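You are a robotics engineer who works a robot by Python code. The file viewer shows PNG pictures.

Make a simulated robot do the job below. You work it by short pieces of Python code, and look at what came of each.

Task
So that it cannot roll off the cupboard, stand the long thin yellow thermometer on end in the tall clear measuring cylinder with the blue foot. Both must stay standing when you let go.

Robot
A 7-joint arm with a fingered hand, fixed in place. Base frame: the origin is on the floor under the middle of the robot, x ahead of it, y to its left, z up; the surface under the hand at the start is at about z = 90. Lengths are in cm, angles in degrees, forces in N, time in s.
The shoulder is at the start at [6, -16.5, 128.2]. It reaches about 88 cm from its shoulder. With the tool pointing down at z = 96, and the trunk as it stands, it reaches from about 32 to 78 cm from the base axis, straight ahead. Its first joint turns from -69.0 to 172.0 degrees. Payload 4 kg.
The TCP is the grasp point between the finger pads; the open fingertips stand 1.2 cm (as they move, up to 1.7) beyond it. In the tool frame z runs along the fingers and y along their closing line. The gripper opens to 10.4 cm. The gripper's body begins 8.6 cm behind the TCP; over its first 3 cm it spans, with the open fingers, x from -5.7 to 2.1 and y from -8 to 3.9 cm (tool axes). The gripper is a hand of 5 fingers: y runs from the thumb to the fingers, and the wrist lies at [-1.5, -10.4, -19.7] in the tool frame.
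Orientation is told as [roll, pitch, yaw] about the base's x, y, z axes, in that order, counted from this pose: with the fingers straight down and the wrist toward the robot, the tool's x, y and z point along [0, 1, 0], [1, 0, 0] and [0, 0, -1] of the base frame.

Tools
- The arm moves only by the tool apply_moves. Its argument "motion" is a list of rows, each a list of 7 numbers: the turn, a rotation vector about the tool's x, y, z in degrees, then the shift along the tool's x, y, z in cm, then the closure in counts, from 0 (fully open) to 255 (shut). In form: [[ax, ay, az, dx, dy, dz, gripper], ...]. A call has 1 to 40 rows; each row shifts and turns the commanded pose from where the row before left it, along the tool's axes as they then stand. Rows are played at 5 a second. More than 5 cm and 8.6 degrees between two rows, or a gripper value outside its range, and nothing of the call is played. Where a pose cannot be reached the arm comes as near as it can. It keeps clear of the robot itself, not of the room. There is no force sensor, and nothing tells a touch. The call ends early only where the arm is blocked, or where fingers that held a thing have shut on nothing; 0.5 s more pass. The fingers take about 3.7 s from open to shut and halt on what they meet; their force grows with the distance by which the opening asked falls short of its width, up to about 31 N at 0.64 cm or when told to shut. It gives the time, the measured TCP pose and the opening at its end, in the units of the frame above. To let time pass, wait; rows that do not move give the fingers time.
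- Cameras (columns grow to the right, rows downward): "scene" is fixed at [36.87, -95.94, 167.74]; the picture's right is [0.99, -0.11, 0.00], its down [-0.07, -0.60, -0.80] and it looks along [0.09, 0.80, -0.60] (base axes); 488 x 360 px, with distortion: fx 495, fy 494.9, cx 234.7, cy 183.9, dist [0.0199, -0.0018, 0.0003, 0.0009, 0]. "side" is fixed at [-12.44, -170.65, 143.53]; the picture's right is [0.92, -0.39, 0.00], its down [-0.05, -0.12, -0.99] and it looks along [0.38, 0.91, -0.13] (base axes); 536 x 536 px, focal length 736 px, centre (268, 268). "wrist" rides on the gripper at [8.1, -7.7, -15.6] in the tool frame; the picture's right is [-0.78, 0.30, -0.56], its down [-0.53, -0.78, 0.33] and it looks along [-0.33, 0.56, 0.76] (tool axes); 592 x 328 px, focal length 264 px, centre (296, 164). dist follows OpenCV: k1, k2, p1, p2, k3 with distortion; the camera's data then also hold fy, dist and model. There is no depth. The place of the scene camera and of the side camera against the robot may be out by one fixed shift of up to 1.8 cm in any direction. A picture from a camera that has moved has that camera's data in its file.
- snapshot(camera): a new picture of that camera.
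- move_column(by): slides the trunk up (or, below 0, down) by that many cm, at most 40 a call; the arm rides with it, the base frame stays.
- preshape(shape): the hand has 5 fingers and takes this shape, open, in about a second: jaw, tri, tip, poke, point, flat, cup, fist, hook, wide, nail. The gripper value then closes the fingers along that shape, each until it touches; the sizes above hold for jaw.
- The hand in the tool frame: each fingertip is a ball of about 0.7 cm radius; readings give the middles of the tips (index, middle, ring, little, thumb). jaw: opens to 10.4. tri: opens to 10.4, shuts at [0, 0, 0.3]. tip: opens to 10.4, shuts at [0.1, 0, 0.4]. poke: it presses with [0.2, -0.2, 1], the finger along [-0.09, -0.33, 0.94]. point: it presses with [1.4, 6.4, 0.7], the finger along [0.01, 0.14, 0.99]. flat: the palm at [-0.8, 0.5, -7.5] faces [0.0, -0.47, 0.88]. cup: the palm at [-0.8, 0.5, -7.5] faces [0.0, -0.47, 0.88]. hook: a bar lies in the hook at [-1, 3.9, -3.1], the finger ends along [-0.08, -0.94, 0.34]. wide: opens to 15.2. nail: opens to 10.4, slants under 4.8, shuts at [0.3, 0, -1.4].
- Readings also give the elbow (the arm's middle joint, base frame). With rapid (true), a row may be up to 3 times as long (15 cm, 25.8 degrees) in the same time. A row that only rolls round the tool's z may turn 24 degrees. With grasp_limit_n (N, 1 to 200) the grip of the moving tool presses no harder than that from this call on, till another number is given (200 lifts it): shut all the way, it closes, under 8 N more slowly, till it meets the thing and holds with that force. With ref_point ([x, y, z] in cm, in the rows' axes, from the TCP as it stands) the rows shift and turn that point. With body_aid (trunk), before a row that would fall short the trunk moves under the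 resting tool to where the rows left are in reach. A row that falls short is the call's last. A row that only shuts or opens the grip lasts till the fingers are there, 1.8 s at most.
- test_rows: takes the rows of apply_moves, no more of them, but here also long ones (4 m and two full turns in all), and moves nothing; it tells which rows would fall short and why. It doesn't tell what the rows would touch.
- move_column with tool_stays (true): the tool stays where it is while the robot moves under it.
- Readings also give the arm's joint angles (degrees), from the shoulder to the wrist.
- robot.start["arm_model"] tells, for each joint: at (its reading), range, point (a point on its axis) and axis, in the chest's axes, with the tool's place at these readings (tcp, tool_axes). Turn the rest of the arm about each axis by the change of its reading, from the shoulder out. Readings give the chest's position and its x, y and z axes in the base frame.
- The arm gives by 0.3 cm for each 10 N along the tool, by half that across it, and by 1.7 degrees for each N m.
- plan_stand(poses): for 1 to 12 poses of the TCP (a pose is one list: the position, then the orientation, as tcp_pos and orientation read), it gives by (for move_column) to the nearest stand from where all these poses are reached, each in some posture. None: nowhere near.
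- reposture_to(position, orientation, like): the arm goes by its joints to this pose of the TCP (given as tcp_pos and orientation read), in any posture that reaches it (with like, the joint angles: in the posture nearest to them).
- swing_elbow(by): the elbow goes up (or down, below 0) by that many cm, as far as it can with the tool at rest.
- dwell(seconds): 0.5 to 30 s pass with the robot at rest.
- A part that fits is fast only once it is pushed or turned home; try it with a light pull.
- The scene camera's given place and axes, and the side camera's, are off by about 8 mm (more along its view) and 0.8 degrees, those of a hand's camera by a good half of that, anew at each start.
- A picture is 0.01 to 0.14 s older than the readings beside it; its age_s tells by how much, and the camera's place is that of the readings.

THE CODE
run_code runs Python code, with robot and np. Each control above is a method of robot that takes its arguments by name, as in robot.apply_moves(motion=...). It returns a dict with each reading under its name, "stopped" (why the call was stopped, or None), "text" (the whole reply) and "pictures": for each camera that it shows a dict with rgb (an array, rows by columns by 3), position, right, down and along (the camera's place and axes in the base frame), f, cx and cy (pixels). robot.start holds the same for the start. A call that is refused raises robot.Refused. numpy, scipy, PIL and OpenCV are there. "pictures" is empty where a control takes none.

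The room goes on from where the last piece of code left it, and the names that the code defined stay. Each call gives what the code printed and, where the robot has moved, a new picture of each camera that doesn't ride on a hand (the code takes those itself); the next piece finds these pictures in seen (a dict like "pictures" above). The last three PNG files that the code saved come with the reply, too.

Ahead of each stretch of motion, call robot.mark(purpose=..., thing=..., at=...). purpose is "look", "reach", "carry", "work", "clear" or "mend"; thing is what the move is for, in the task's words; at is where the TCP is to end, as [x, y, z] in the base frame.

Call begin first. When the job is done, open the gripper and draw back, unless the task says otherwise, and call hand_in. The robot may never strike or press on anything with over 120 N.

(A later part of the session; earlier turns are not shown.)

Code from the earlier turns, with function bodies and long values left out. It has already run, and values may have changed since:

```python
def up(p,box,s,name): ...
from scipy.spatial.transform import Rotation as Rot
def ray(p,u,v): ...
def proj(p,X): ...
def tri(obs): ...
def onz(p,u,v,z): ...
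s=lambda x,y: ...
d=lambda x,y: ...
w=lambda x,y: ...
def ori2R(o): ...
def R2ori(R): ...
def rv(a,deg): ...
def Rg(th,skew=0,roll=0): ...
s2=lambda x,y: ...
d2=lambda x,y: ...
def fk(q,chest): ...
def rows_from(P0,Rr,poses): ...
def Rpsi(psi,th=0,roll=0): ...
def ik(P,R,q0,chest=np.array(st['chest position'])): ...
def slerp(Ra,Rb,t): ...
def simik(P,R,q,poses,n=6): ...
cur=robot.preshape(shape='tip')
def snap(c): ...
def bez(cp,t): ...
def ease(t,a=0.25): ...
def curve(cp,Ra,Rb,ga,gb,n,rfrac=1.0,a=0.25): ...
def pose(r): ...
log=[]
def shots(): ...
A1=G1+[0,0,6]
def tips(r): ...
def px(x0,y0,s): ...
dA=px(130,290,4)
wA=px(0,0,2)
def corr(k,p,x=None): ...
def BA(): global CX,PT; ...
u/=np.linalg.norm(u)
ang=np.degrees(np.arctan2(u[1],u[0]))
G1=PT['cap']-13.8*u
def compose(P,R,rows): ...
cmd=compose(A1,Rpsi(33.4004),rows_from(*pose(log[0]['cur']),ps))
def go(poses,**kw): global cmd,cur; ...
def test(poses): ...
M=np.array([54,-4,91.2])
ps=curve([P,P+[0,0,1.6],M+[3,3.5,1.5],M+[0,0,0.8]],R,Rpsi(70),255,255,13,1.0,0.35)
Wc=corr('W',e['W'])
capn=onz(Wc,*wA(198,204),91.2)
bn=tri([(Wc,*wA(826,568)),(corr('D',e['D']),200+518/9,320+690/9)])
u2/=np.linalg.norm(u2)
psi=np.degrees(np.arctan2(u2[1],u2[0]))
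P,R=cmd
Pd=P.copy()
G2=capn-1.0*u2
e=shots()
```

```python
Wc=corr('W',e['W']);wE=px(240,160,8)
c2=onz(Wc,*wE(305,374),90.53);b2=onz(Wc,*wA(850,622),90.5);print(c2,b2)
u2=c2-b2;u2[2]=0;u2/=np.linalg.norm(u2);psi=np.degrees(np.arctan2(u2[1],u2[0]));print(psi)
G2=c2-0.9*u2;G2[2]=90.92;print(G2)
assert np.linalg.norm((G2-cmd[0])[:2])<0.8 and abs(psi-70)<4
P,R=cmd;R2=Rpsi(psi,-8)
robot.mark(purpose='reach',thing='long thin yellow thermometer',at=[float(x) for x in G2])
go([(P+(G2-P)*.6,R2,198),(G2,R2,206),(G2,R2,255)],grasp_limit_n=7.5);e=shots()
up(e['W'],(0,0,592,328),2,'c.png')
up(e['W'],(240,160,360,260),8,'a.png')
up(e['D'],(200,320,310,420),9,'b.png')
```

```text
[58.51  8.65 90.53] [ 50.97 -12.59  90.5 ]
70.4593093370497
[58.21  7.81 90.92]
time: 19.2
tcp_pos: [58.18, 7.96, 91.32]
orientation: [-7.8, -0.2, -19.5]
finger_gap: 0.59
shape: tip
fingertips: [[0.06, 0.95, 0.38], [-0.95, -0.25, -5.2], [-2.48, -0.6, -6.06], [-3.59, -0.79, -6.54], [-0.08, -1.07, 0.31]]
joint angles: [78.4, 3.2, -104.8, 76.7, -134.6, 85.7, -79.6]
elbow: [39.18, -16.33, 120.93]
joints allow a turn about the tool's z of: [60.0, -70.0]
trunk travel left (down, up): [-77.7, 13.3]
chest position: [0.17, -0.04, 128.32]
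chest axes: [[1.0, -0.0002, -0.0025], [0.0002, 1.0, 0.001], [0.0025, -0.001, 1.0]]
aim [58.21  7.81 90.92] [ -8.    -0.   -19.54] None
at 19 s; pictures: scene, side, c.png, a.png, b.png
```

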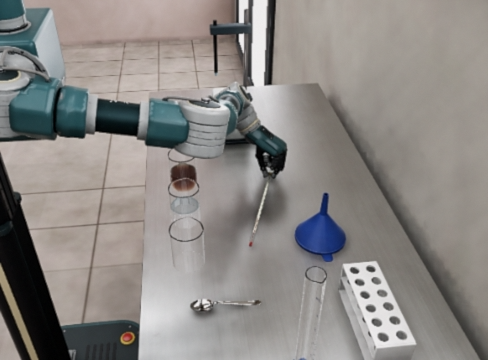

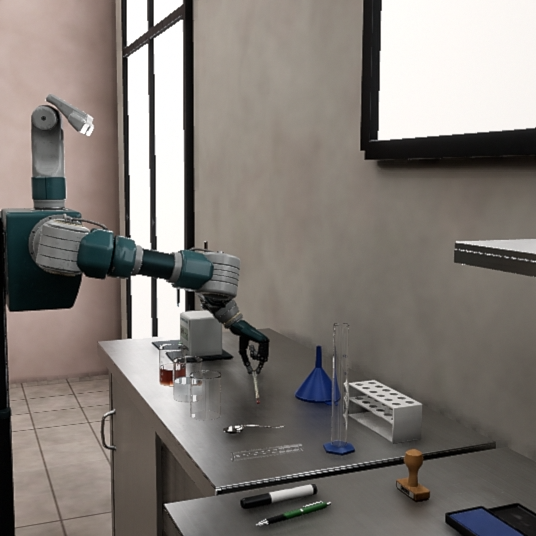

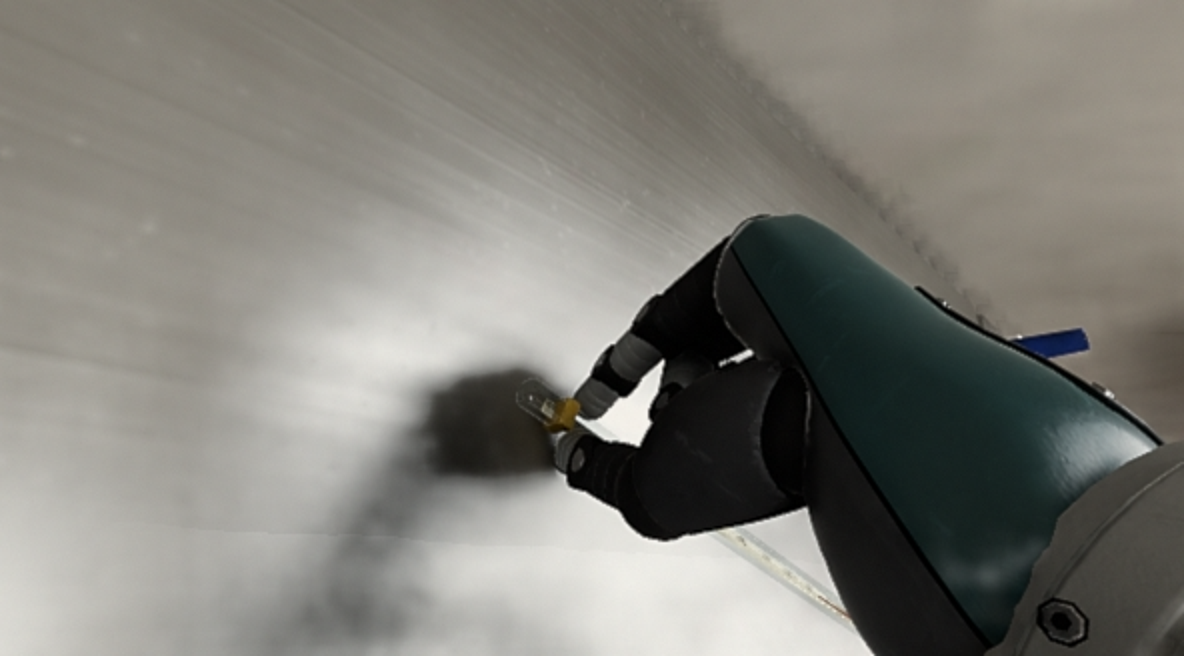

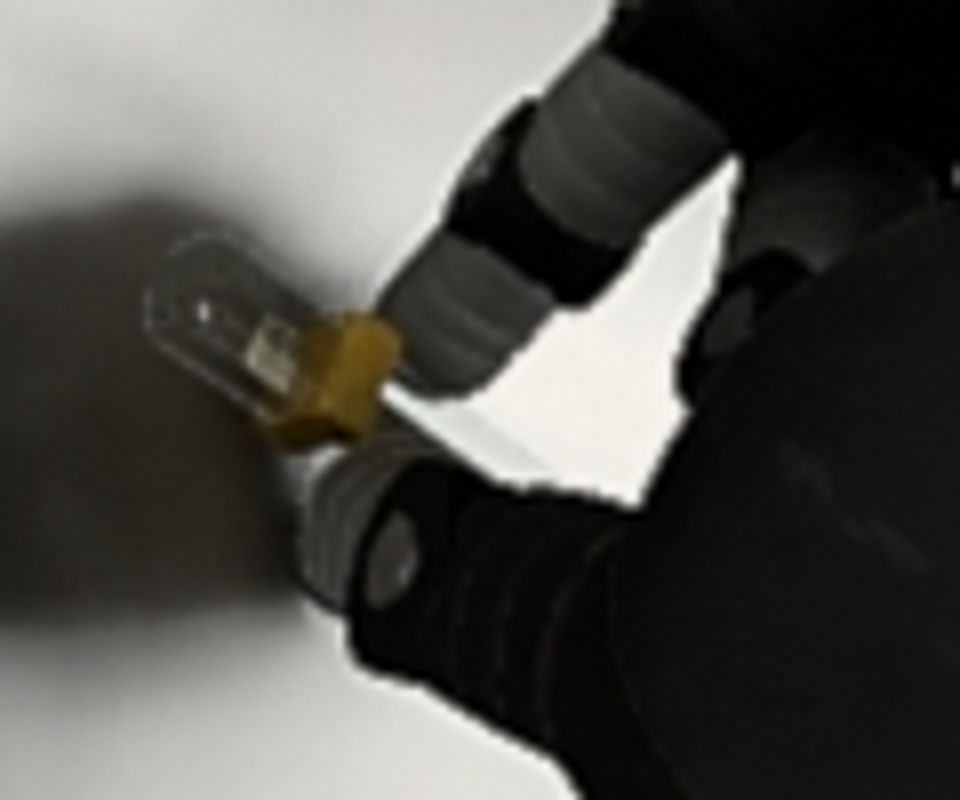

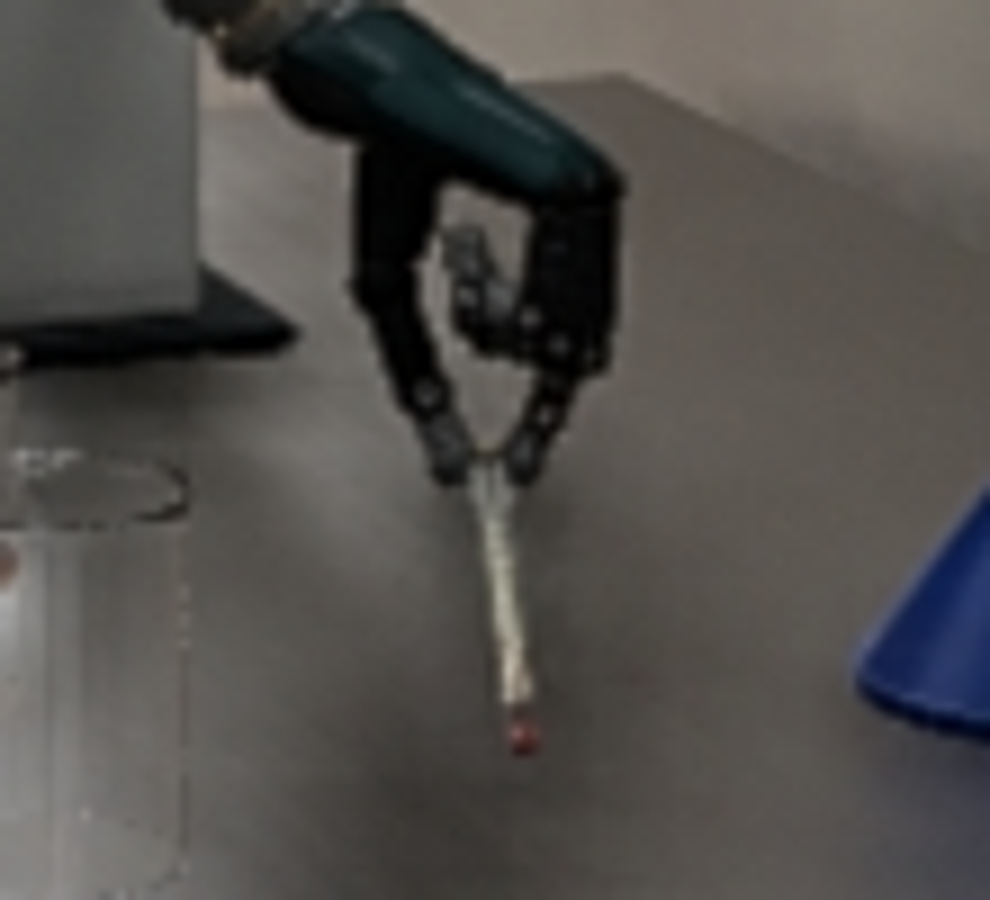

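```python
B=c2-27.65*u2;B[2]=90.5
Pg=G2.copy();Pg[2]=91.25
btool=R2.T@(B-Pg);print(B,btool)
def rodpose(Bp,az,el): 
    R=Rpsi(az,-8+el);return (np.array(Bp)-R@btool,R,255)
ps=[rodpose(B,psi,el) for el in [0.8,2.5,5,8,11,13.5,15]]
robot.mark(purpose='carry',thing='long thin yellow thermometer',at=[53.6,-49.2,118.5])
go(ps);e=shots()
up(e['W'],(0,0,592,328),2,'c.png')
up(e['W'],(240,160,360,260),8,'a.png')
up(e['D'],(200,290,310,420),8,'b.png')
rim=np.array([53.61,-49.18,114.84])
for phi in [10,30,50,65]:
    pp=[rodpose(B,67,45),rodpose(B+[.5,-2,1],62,75),rodpose(B+[2,-12,12],(62+phi)/2,90),rodpose(rim+[0,0,3],phi,90),rodpose(rim+[0,0,-10],phi,90),rodpose(rim+[0,0,-23.4],phi,90)]
    print(phi);test(pp);simik(*cmd,cur['joint angles'],pp)
```

```text
[ 49.26 -17.4   90.5 ] [-26.39  -0.     4.47]
time: 21.0
tcp_pos: [57.7, 6.78, 98.44]
orientation: [7.1, 0.0, -19.6]
finger_gap: 0.74
shape: tip
fingertips: [[0.06, 0.95, 0.38], [-0.9, -0.27, -5.5], [-2.47, -0.49, -6.14], [-3.75, -0.6, -6.77], [0.04, -1.21, 0.3]]
joint angles: [82.1, 16.0, -97.9, 94.9, -136.6, 82.9, -72.4]
elbow: [39.24, -24.11, 122.96]
joints allow a turn about the tool's z of: [140.0, -70.0]
trunk travel left (down, up): [-77.7, 13.3]
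chest position: [0.32, -0.24, 128.13]
chest axes: [[1.0, 0.0, -0.003], [0.0, 1.0, 0.0015], [0.003, -0.0015, 1.0]]
aim [57.84  6.76 98.15] [  7.     0.   -19.54] None
10
every row is in reach

   [ 56.45  -0.48 109.95] [  81.   44.  -86.  119. -142.   67.  -60.] 0.0 elbow [ 31. -39. 125.] wrist [ 42.  -8. 125.]
   [ 52.67 -13.93 117.53] [  70.   80.  -78.  132. -158.   33.  -38.] 0.0 elbow [ 14. -50. 126.] wrist [ 35. -26. 124.]
   [ 50.66 -29.84 129.25] [  85.  101.  -80.  137. -162.   38.  -17.] 0.0 elbow [  2. -50. 129.] wrist [ 29. -33. 131.]
   [ 52.87 -49.31 144.59] [  93.   94.  -60.  111. -137.   59.  -46.] 0.0 elbow [  5. -51. 129.] wrist [ 32. -42. 146.]
   [ 52.87 -49.31 131.59] [  85.  102.  -78.  119. -160.   47.  -20.] 0.0 elbow [  1. -50. 129.] wrist [ 32. -42. 133.]
   [ 52.87 -49.31 118.19] [ 170.  138. -147.  118. -164.   45.  -66.] 0.77 elbow [  3. -40. 104.] wrist [ 31. -43. 120.]
30
every row is in reach

   [ 56.45  -0.48 109.95] [  81.   44.  -86.  119. -142.   67.  -60.] 0.0 elbow [ 31. -39. 125.] wrist [ 42.  -8. 125.]
   [ 52.67 -13.93 117.53] [  70.   80.  -78.  132. -158.   33.  -38.] 0.0 elbow [ 14. -50. 126.] wrist [ 35. -26. 124.]
   [ 50.74 -29.94 129.25] [  76.  103.  -73.  131. -156.   20.  -23.] 0.0 elbow [  0. -50. 130.] wrist [ 30. -37. 131.]
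   [ 52.96 -49.56 144.59] [ 45. 109. -28. 100. -94.  24. -75.] 0.0 elbow [ -0. -49. 137.] wrist [ 31. -50. 146.]
   [ 52.96 -49.56 131.59] [  70.  107.  -67.  108. -133.   12.  -45.] 0.0 elbow [ -1. -50. 132.] wrist [ 31. -50. 133.]
   [ 52.96 -49.56 118.19] [ 128.  110. -131.  106. -164.    9.  -33.] 0.0 elbow [ -1. -49. 121.] wrist [ 31. -50. 119.]
50
every row is in reach

   [ 56.45  -0.48 109.95] [  81.   44.  -86.  119. -142.   67.  -60.] 0.0 elbow [ 31. -39. 125.] wrist [ 42.  -8. 125.]
   [ 52.67 -13.93 117.53] [  70.   80.  -78.  132. -158.   33.  -38.] 0.0 elbow [ 14. -50. 126.] wrist [ 35. -26. 124.]
   [ 50.84 -30.03 129.25] [  57.  105.  -58.  123. -132.    2.  -46.] 0.0 elbow [  1. -50. 133.] wrist [ 31. -41. 131.]
   [ 53.13 -49.75 144.59] [   9.  130.  -30.   82. -138.  -38.  -11.] 0.0 elbow [  4. -43. 149.] wrist [ 32. -58. 146.]
   [ 53.13 -49.75 131.59] [  18.  115.  -38.   90. -137.  -30.  -28.] 0.0 elbow [  3. -48. 141.] wrist [ 32. -58. 133.]
   [ 53.13 -49.75 118.19] [  25.  102.  -53.   88. -131.  -32.  -49.] 0.0 elbow [  5. -50. 134.] wrist [ 32. -58. 119.]
65
every row is in reach

   [ 56.45  -0.48 109.95] [  81.   44.  -86.  119. -142.   67.  -60.] 0.0 elbow [ 31. -39. 125.] wrist [ 42.  -8. 125.]
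   [ 52.67 -13.93 117.53] [  70.   80.  -78.  132. -158.   33.  -38.] 0.0 elbow [ 14. -50. 126.] wrist [ 35. -26. 124.]
   [ 50.93 -30.08 129.25] [  96.  101.  -91.  117.  -48.   15. -136.] 0.0 elbow [  2. -50. 128.] wrist [ 33. -43. 131.]
   [ 53.29 -49.86 144.59] [ 111.   85.  -78.   64.  -41.   61. -146.] 0.0 elbow [ 11. -50. 130.] wrist [ 35. -63. 146.]
   [ 53.29 -49.86 131.59] [  99.   93.  -90.   73.  -19.   50. -168.] 0.0 elbow [  6. -51. 128.] wrist [ 35. -63. 133.]
   [ 53.29 -49.86 118.19] [ 155.  107. -147.   79.  -31.   46. -172.] 2.61 elbow [  4. -49. 120.] wrist [ 33. -62. 121.]
at 21 s; pictures: scene, side, c.png, a.png, b.png
```

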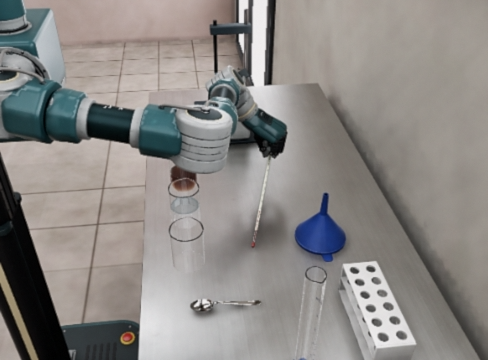

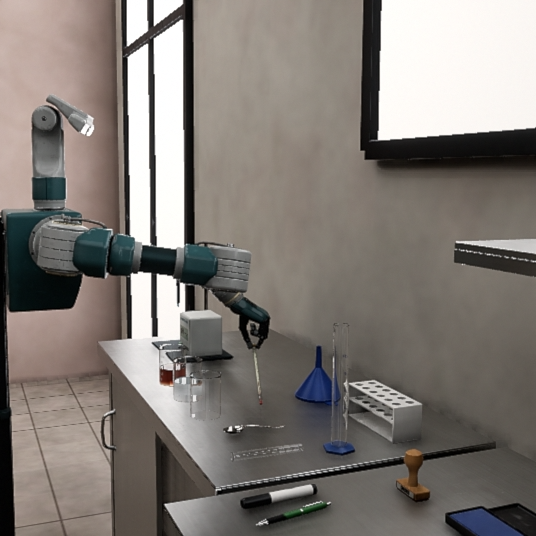

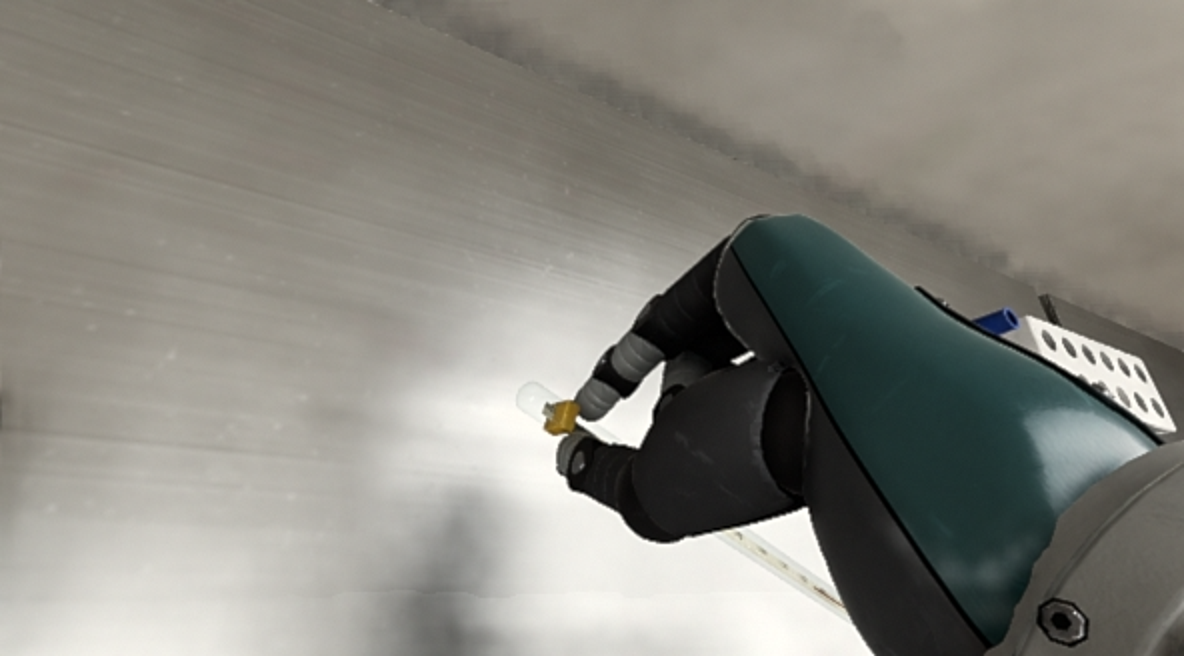

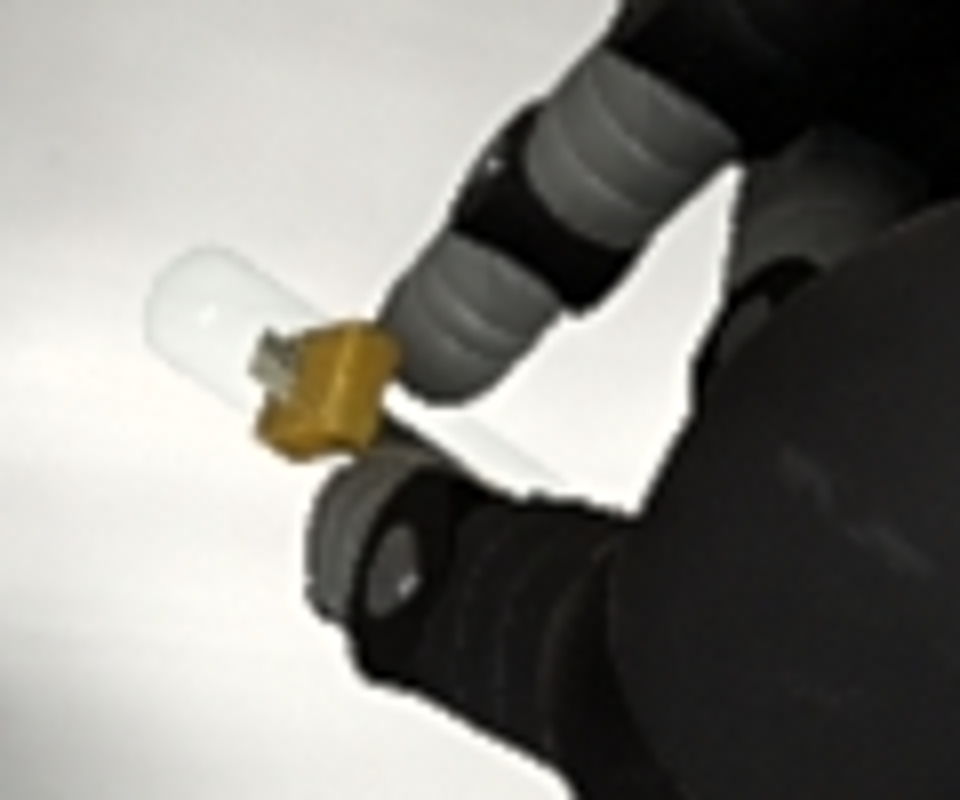

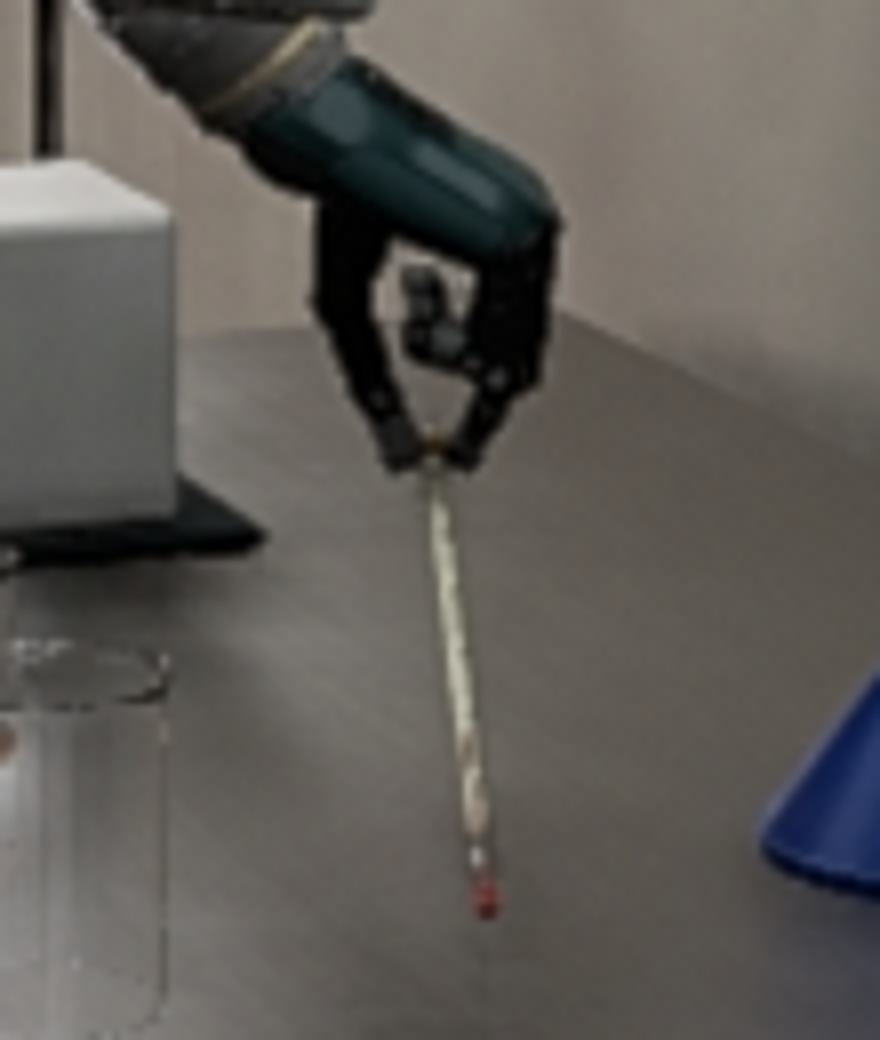

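```python
phi=25
cp=[B,B+[0.5,-3,16],rim+[-2,22,6],rim+[0,0,3]]
ts=np.linspace(0,1,400);pts=np.array([bez(cp,t) for t in ts]);L=np.r_[0,np.cumsum(np.linalg.norm(np.diff(pts,axis=0),axis=1))]
N=38;ps=[]
for i in range(1,N+1):
    el=15+75*ease(min(1,i/20),0.25)
    sb=ease(max(0,(i-14)/(N-14)),0.3)
    az=psi+(phi-psi)*ease(np.clip((i-6)/(N-8),0,1),0.35)
    ps.append(rodpose(bez(cp,np.interp(sb*L[-1],L,ts)),az,el))
rw=np.array(rows_from(*cmd,ps));print(np.linalg.norm(rw[:,:3],axis=1),np.linalg.norm(rw[:,3:6],axis=1))
t_=robot.test_rows(motion=rw.tolist())['text'];print(t_[:200])
if t_.startswith('every row'):
    robot.mark(purpose='carry',thing='long thin yellow thermometer',at=[float(x) for x in ps[-1][0]])
    go(ps);e=shots()
    up(e['W'],(0,0,592,328),2,'c.png')
    up(e['S'],(240,60,420,360),4,'a.png')
    up(e['D'],(270,130,410,360),5,'b.png')
```

```text
[0.5  1.5  2.5  3.5  4.5  5.   5.   5.01 5.03 5.06 5.1  5.15 5.2  5.27
 5.34 4.97 4.19 3.42 2.77 2.38 2.33 2.33 2.33 2.33 2.33 2.3  2.11 1.89
 1.67 1.44 1.22 1.   0.78 0.56 0.33 0.11 0.   0.  ] [0.23 0.7  1.17 1.63 2.1  2.33 2.33 2.34 2.34 2.35 2.35 2.35 2.35 2.35
 2.43 2.36 2.1  1.97 2.02 2.22 2.57 2.84 2.85 2.84 2.84 2.84 2.84 2.84
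 2.84 2.84 2.83 2.57 2.17 1.78 1.39 0.99 0.6  0.2 ]
every row is in reach
fingertips at the last pose, as now bent (base frame): [[53.5, -50.1, 144.8], [47.6, -51.5, 144.6], [46.7, -51.7, 143.2], [45.9, -51.9, 142.0], [52.5, -48.2, 144.7]]
time: 30.1
tcp_pos: [52.68, -49.55, 144.73]
orientation: [81.7, -0.1, -65.1]
finger_gap: 0.82
shape: tip
fingertips: [[0.06, 0.95, 0.38], [-0.9, -0.27, -5.5], [-2.47, -0.49, -6.14], [-3.56, -0.62, -6.85], [0.17, -1.09, 0.35]]
joint angles: [10.2, 78.0, 35.8, 105.0, -119.7, 57.8, -76.3]
elbow: [8.51, -50.04, 122.97]
joints allow a turn about the tool's z of: [300.0, -50.0]
trunk travel left (down, up): [-77.7, 13.3]
chest position: [0.12, -0.5, 128.3]
chest axes: [[1.0, 0.0, -0.0012], [0.0, 1.0, 0.0043], [0.0012, -0.0043, 1.0]]
aim [ 52.93 -49.5  144.59] [ 82.   0. -65.] None
at 30 s; pictures: scene, side, c.png, a.png, b.png
```

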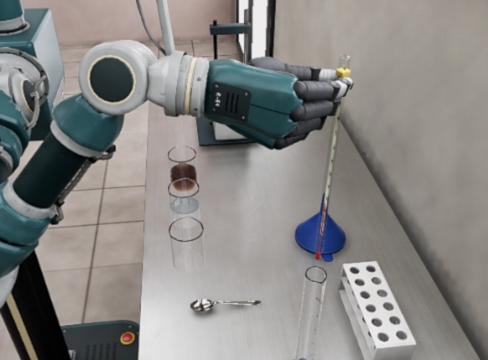

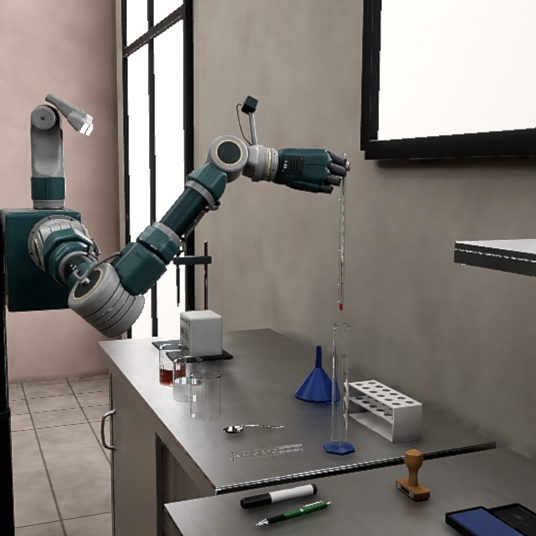

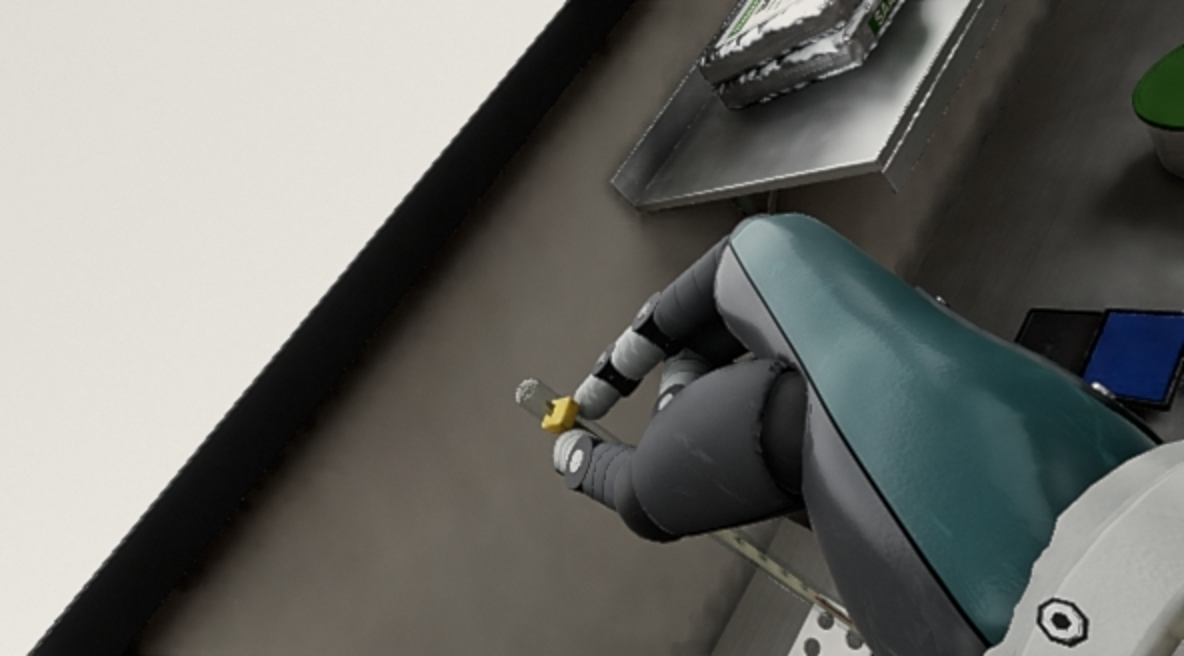

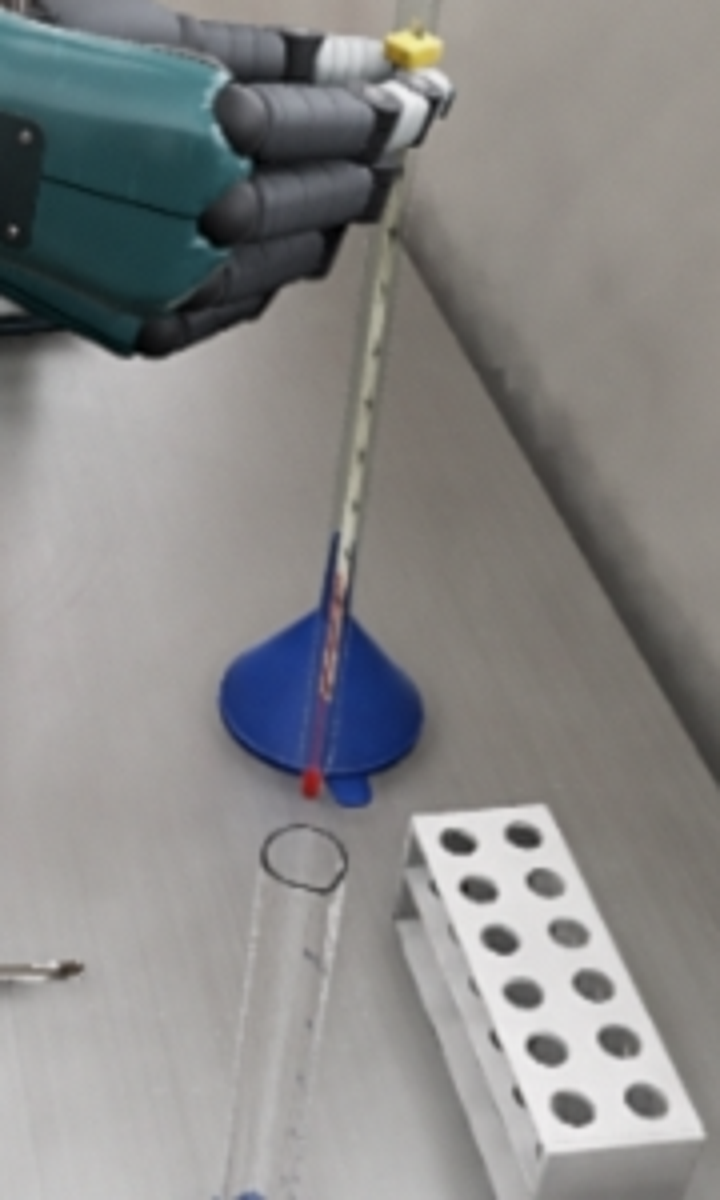

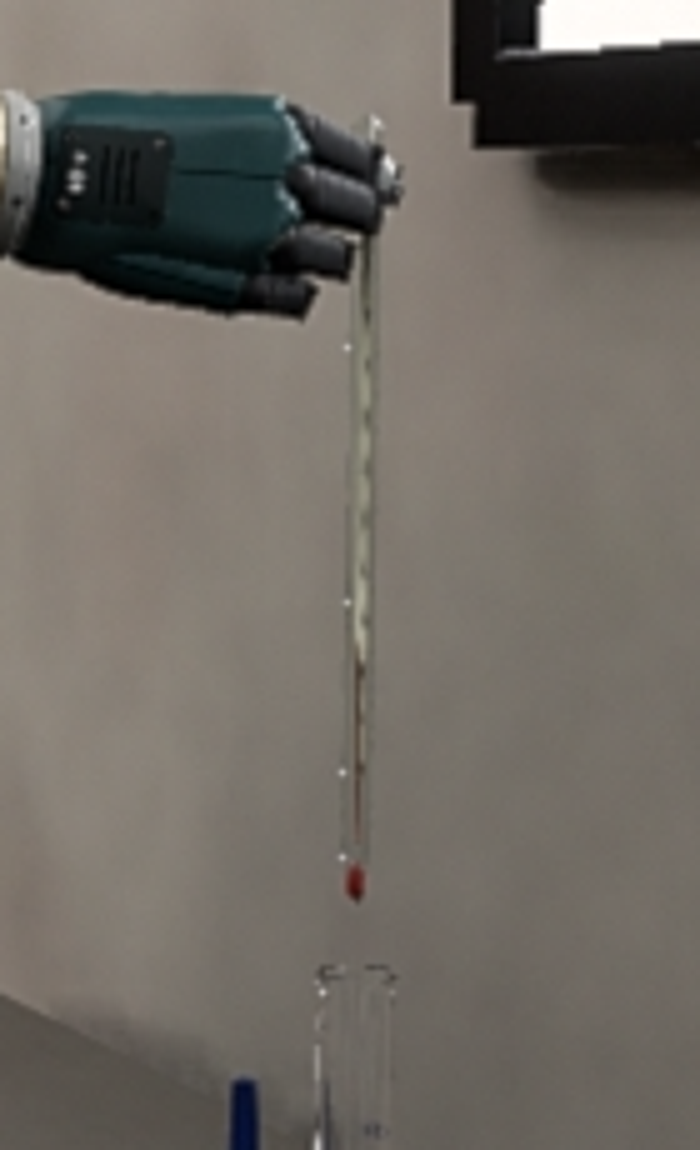

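```python
up(e['S'],(295,240,340,295),16,'a.png')
up(e['D'],(320,292,365,340),18,'b.png')
up(e['D'],(315,425,365,462),18,'c.png')
Sc=corr('S',e['S']);Dc=corr('D',e['D']);Wc=corr('W',e['W'])
sE=px(240,60,4);dE=px(270,130,5)
print('bulb',tri([(Sc,*sE(312,784)),(Dc,*dE(355,884))]))
print('collar',tri([(Sc,*sE(414,50)),(Wc,*wA(560,415))]))
print('rim',tri([(Sc,*sE(304,857)),(Dc,*dE(357,974))]))
print('foot',tri([(corr('W',log[1]['W']),*wA(1011,270)),(Dc,*dA(836,635))]))
pp=[rodpose(rim+[0,0,dz],phi,90) for dz in [-2,-8,-14,-19,-23.6]]
test(pp);simik(*cmd,cur['joint angles'],pp)
```

```text
bulb (array([ 53.59, -48.98, 118.31]), [0.05, 0.05])
collar (array([ 53.56, -49.12, 145.58]), [0.01, 0.01])
rim (array([ 53.63, -49.16, 114.83]), [0.03, 0.03])
foot (array([ 53.41, -49.62,  90.23]), [0.05, 0.05])
every row is in reach

   [ 52.93 -49.5  139.59] [   7.   69.   38.  108. -124.   57.  -80.] 0.0 elbow [  9. -49. 117.] wrist [ 31. -48. 141.]
   [ 52.93 -49.5  133.59] [   1.   60.   41.  111. -128.   54.  -84.] 0.0 elbow [  8. -47. 112.] wrist [ 31. -48. 135.]
   [ 52.93 -49.5  127.59] [  -3.   52.   41.  112. -130.   48.  -89.] 0.0 elbow [  6. -44. 108.] wrist [ 31. -48. 129.]
   [ 52.93 -49.5  122.59] [  -7.   47.   40.  111. -131.   43.  -92.] 0.0 elbow [  5. -42. 106.] wrist [ 31. -48. 124.]
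   [ 52.93 -49.5  117.99] [ -10.   43.   38.  110. -131.   37.  -96.] 0.0 elbow [  3. -40. 104.] wrist [ 31. -48. 119.]
at 30 s; pictures: scene, side, a.png, b.png, c.png
```

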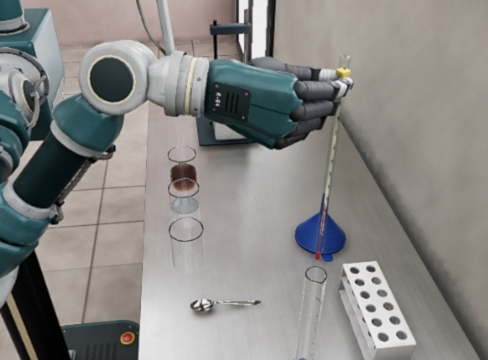

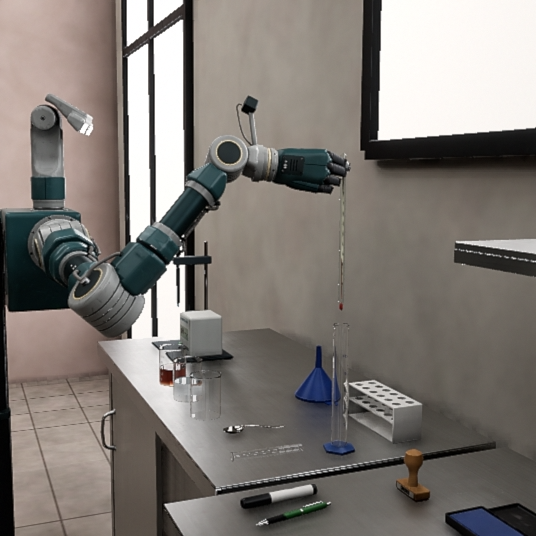

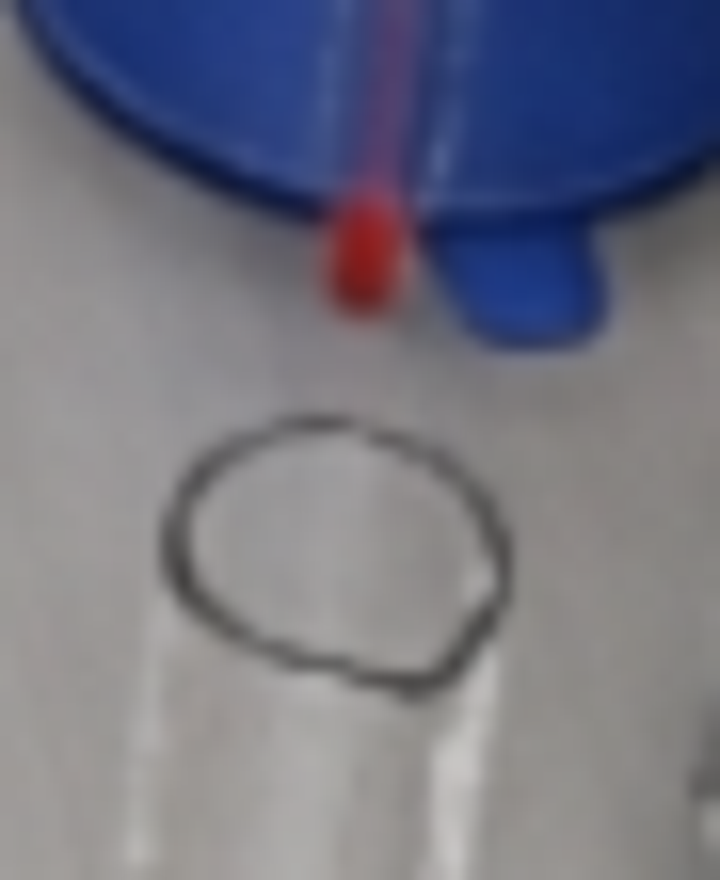

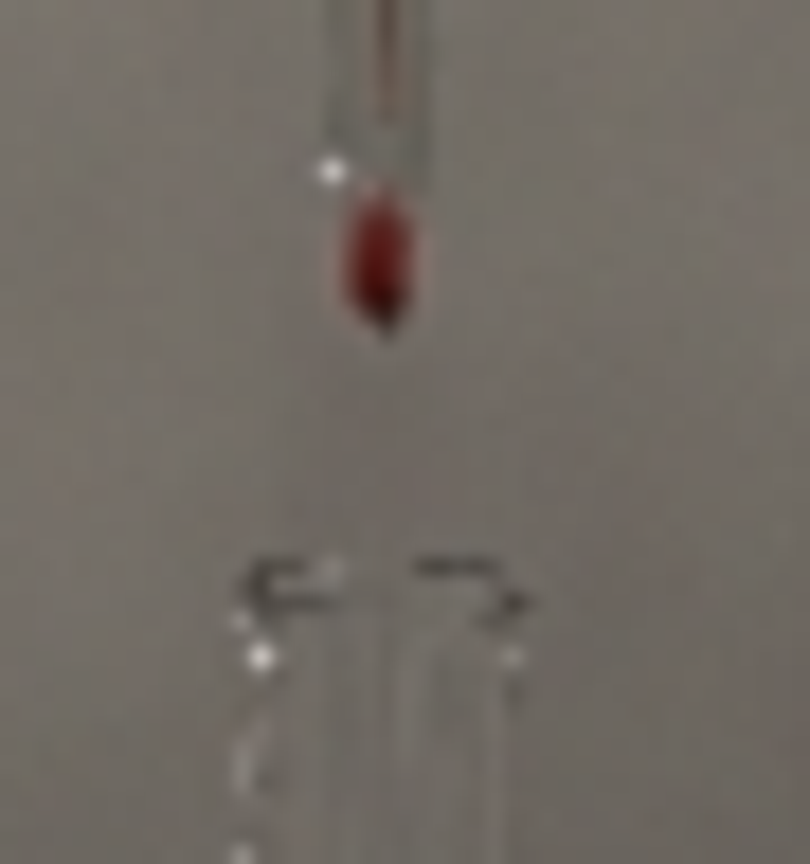

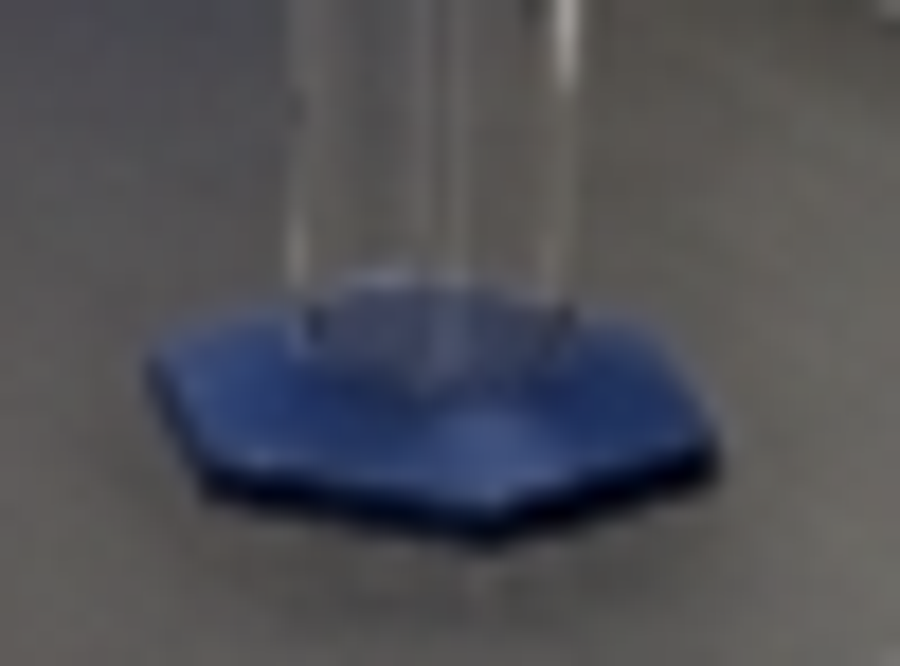

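```python
def zon(p,uv,xy):
    o,d=ray(p,*uv);t=(np.array(xy)-o[:2])@d[:2]/(d[:2]@d[:2]);return o+t*d
dF=px(315,425,18);print('floor',zon(Dc,dF(435,335),rim[:2]))
P,R=cmd;P1=P+[0.03,-0.13,-24.6]
ps=curve([P,P+[0.03,-0.13,-1],P+[0.03,-0.13,-2],P1],R,R,255,255,20,1.0,0.3)
robot.mark(purpose='carry',thing='long thin yellow thermometer',at=[float(x) for x in P1+[0,0,-1.5]])
go(ps);e=shots()
up(e['W'],(0,0,592,328),2,'c.png')
up(e['S'],(250,200,370,360),6,'a.png')
up(e['D'],(290,275,390,465),6,'b.png')
```

```text
floor [ 53.61 -49.18  91.07]
time: 34.6
tcp_pos: [52.67, -49.63, 120.04]
orientation: [81.7, -0.1, -65.1]
finger_gap: 0.82
shape: tip
fingertips: [[0.06, 0.95, 0.38], [-0.9, -0.27, -5.5], [-2.47, -0.49, -6.14], [-3.56, -0.62, -6.85], [0.17, -1.09, 0.35]]
joint angles: [-8.3, 43.6, 39.6, 111.8, -131.9, 41.0, -94.7]
elbow: [4.11, -41.35, 104.56]
joints allow a turn about the tool's z of: [320.0, -130.0]
trunk travel left (down, up): [-77.7, 13.3]
chest position: [0.09, -0.45, 128.3]
chest axes: [[1.0, 0.0, -0.001], [0.0, 1.0, 0.0039], [0.001, -0.0039, 1.0]]
aim [ 52.96 -49.63 119.99] [ 82.   0. -65.] None
at 35 s; pictures: scene, side, c.png, a.png, b.png
```

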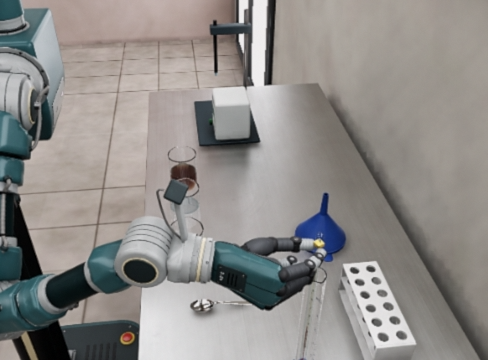

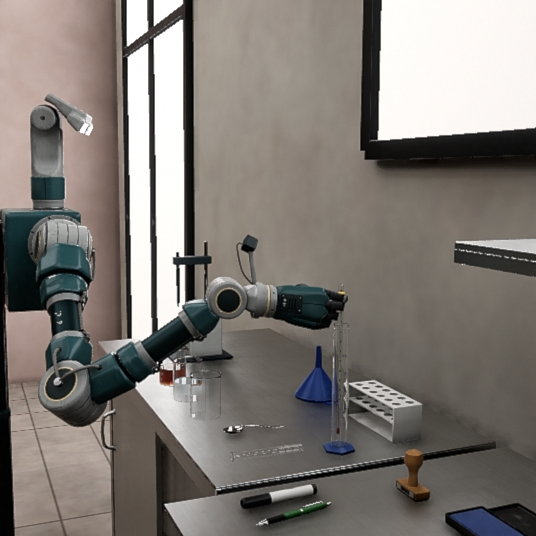

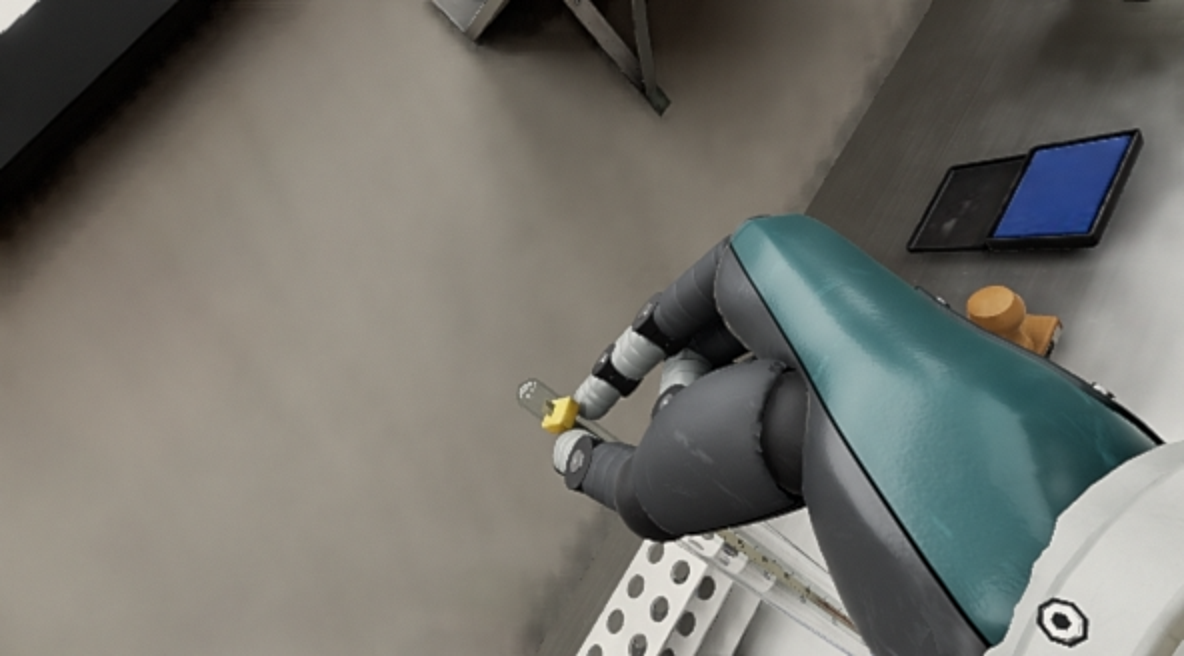

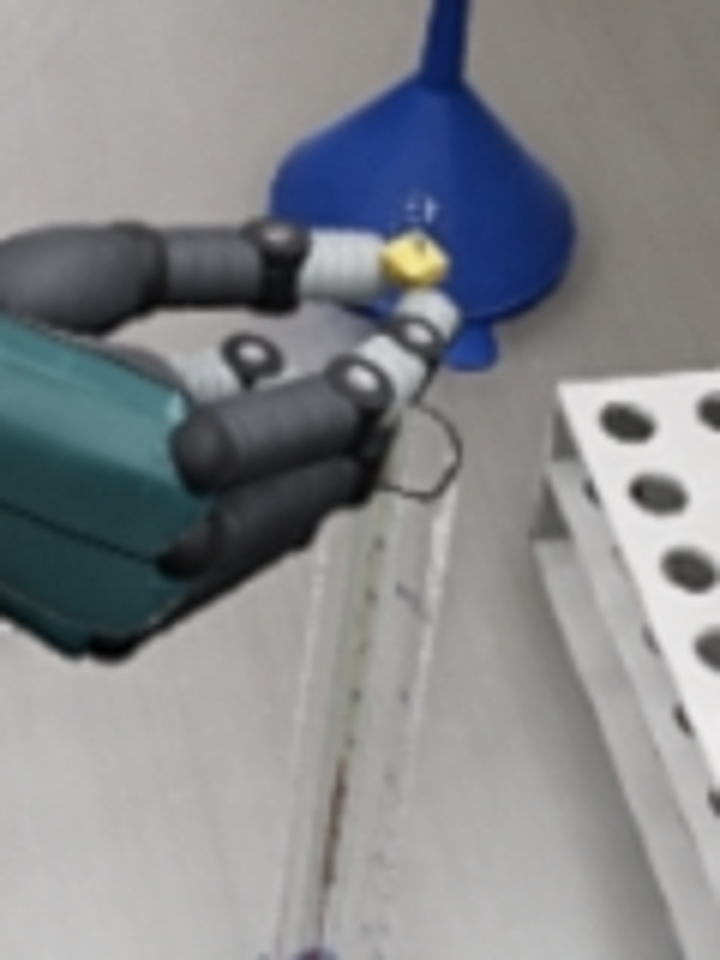

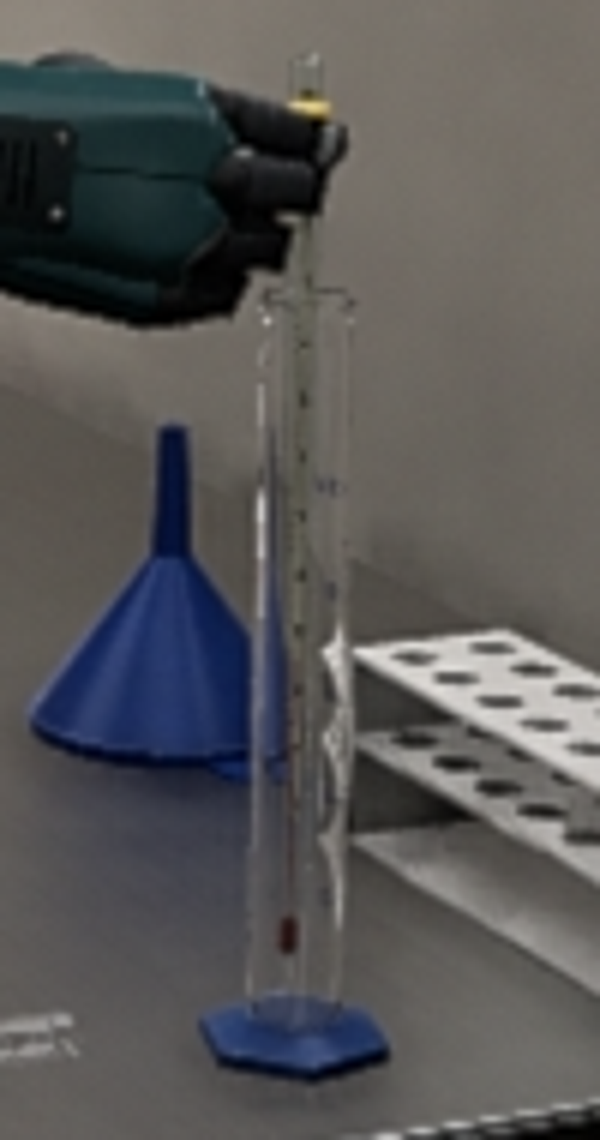

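```python
dG=px(290,275,6);print(zon(Dc,dG(288,956),rim[:2]))
P,R=cmd;P1=P+[0.05,0,-1.7]
robot.mark(purpose='carry',thing='long thin yellow thermometer',at=[float(x) for x in P1])
go(curve([P,P1],R,R,255,255,5,1.0,0.4));e=shots()
up(e['W'],(0,0,592,328),2,'c.png')
up(e['S'],(250,200,370,360),6,'a.png')
up(e['D'],(290,275,390,465),6,'b.png')
```

```text
[ 53.38 -49.06  92.95]
time: 36.2
tcp_pos: [52.62, -49.57, 118.39]
orientation: [81.9, 0.0, -65.2]
finger_gap: 0.88
shape: tip
fingertips: [[0.06, 0.95, 0.38], [-0.9, -0.27, -5.5], [-2.47, -0.49, -6.14], [-3.56, -0.62, -6.85], [-0.07, -1.06, 0.33]]
joint angles: [-9.2, 42.2, 38.9, 111.1, -131.9, 38.7, -96.1]
elbow: [3.65, -40.38, 103.99]
joints allow a turn about the tool's z of: [320.0, -140.0]
trunk travel left (down, up): [-77.7, 13.3]
chest position: [0.14, -0.48, 128.28]
chest axes: [[1.0, 0.0, -0.0008], [0.0, 1.0, 0.0037], [0.0008, -0.0037, 1.0]]
aim [ 53.01 -49.63 118.29] [ 82.   0. -65.] None
at 36 s; pictures: scene, side, c.png, a.png, b.png
```

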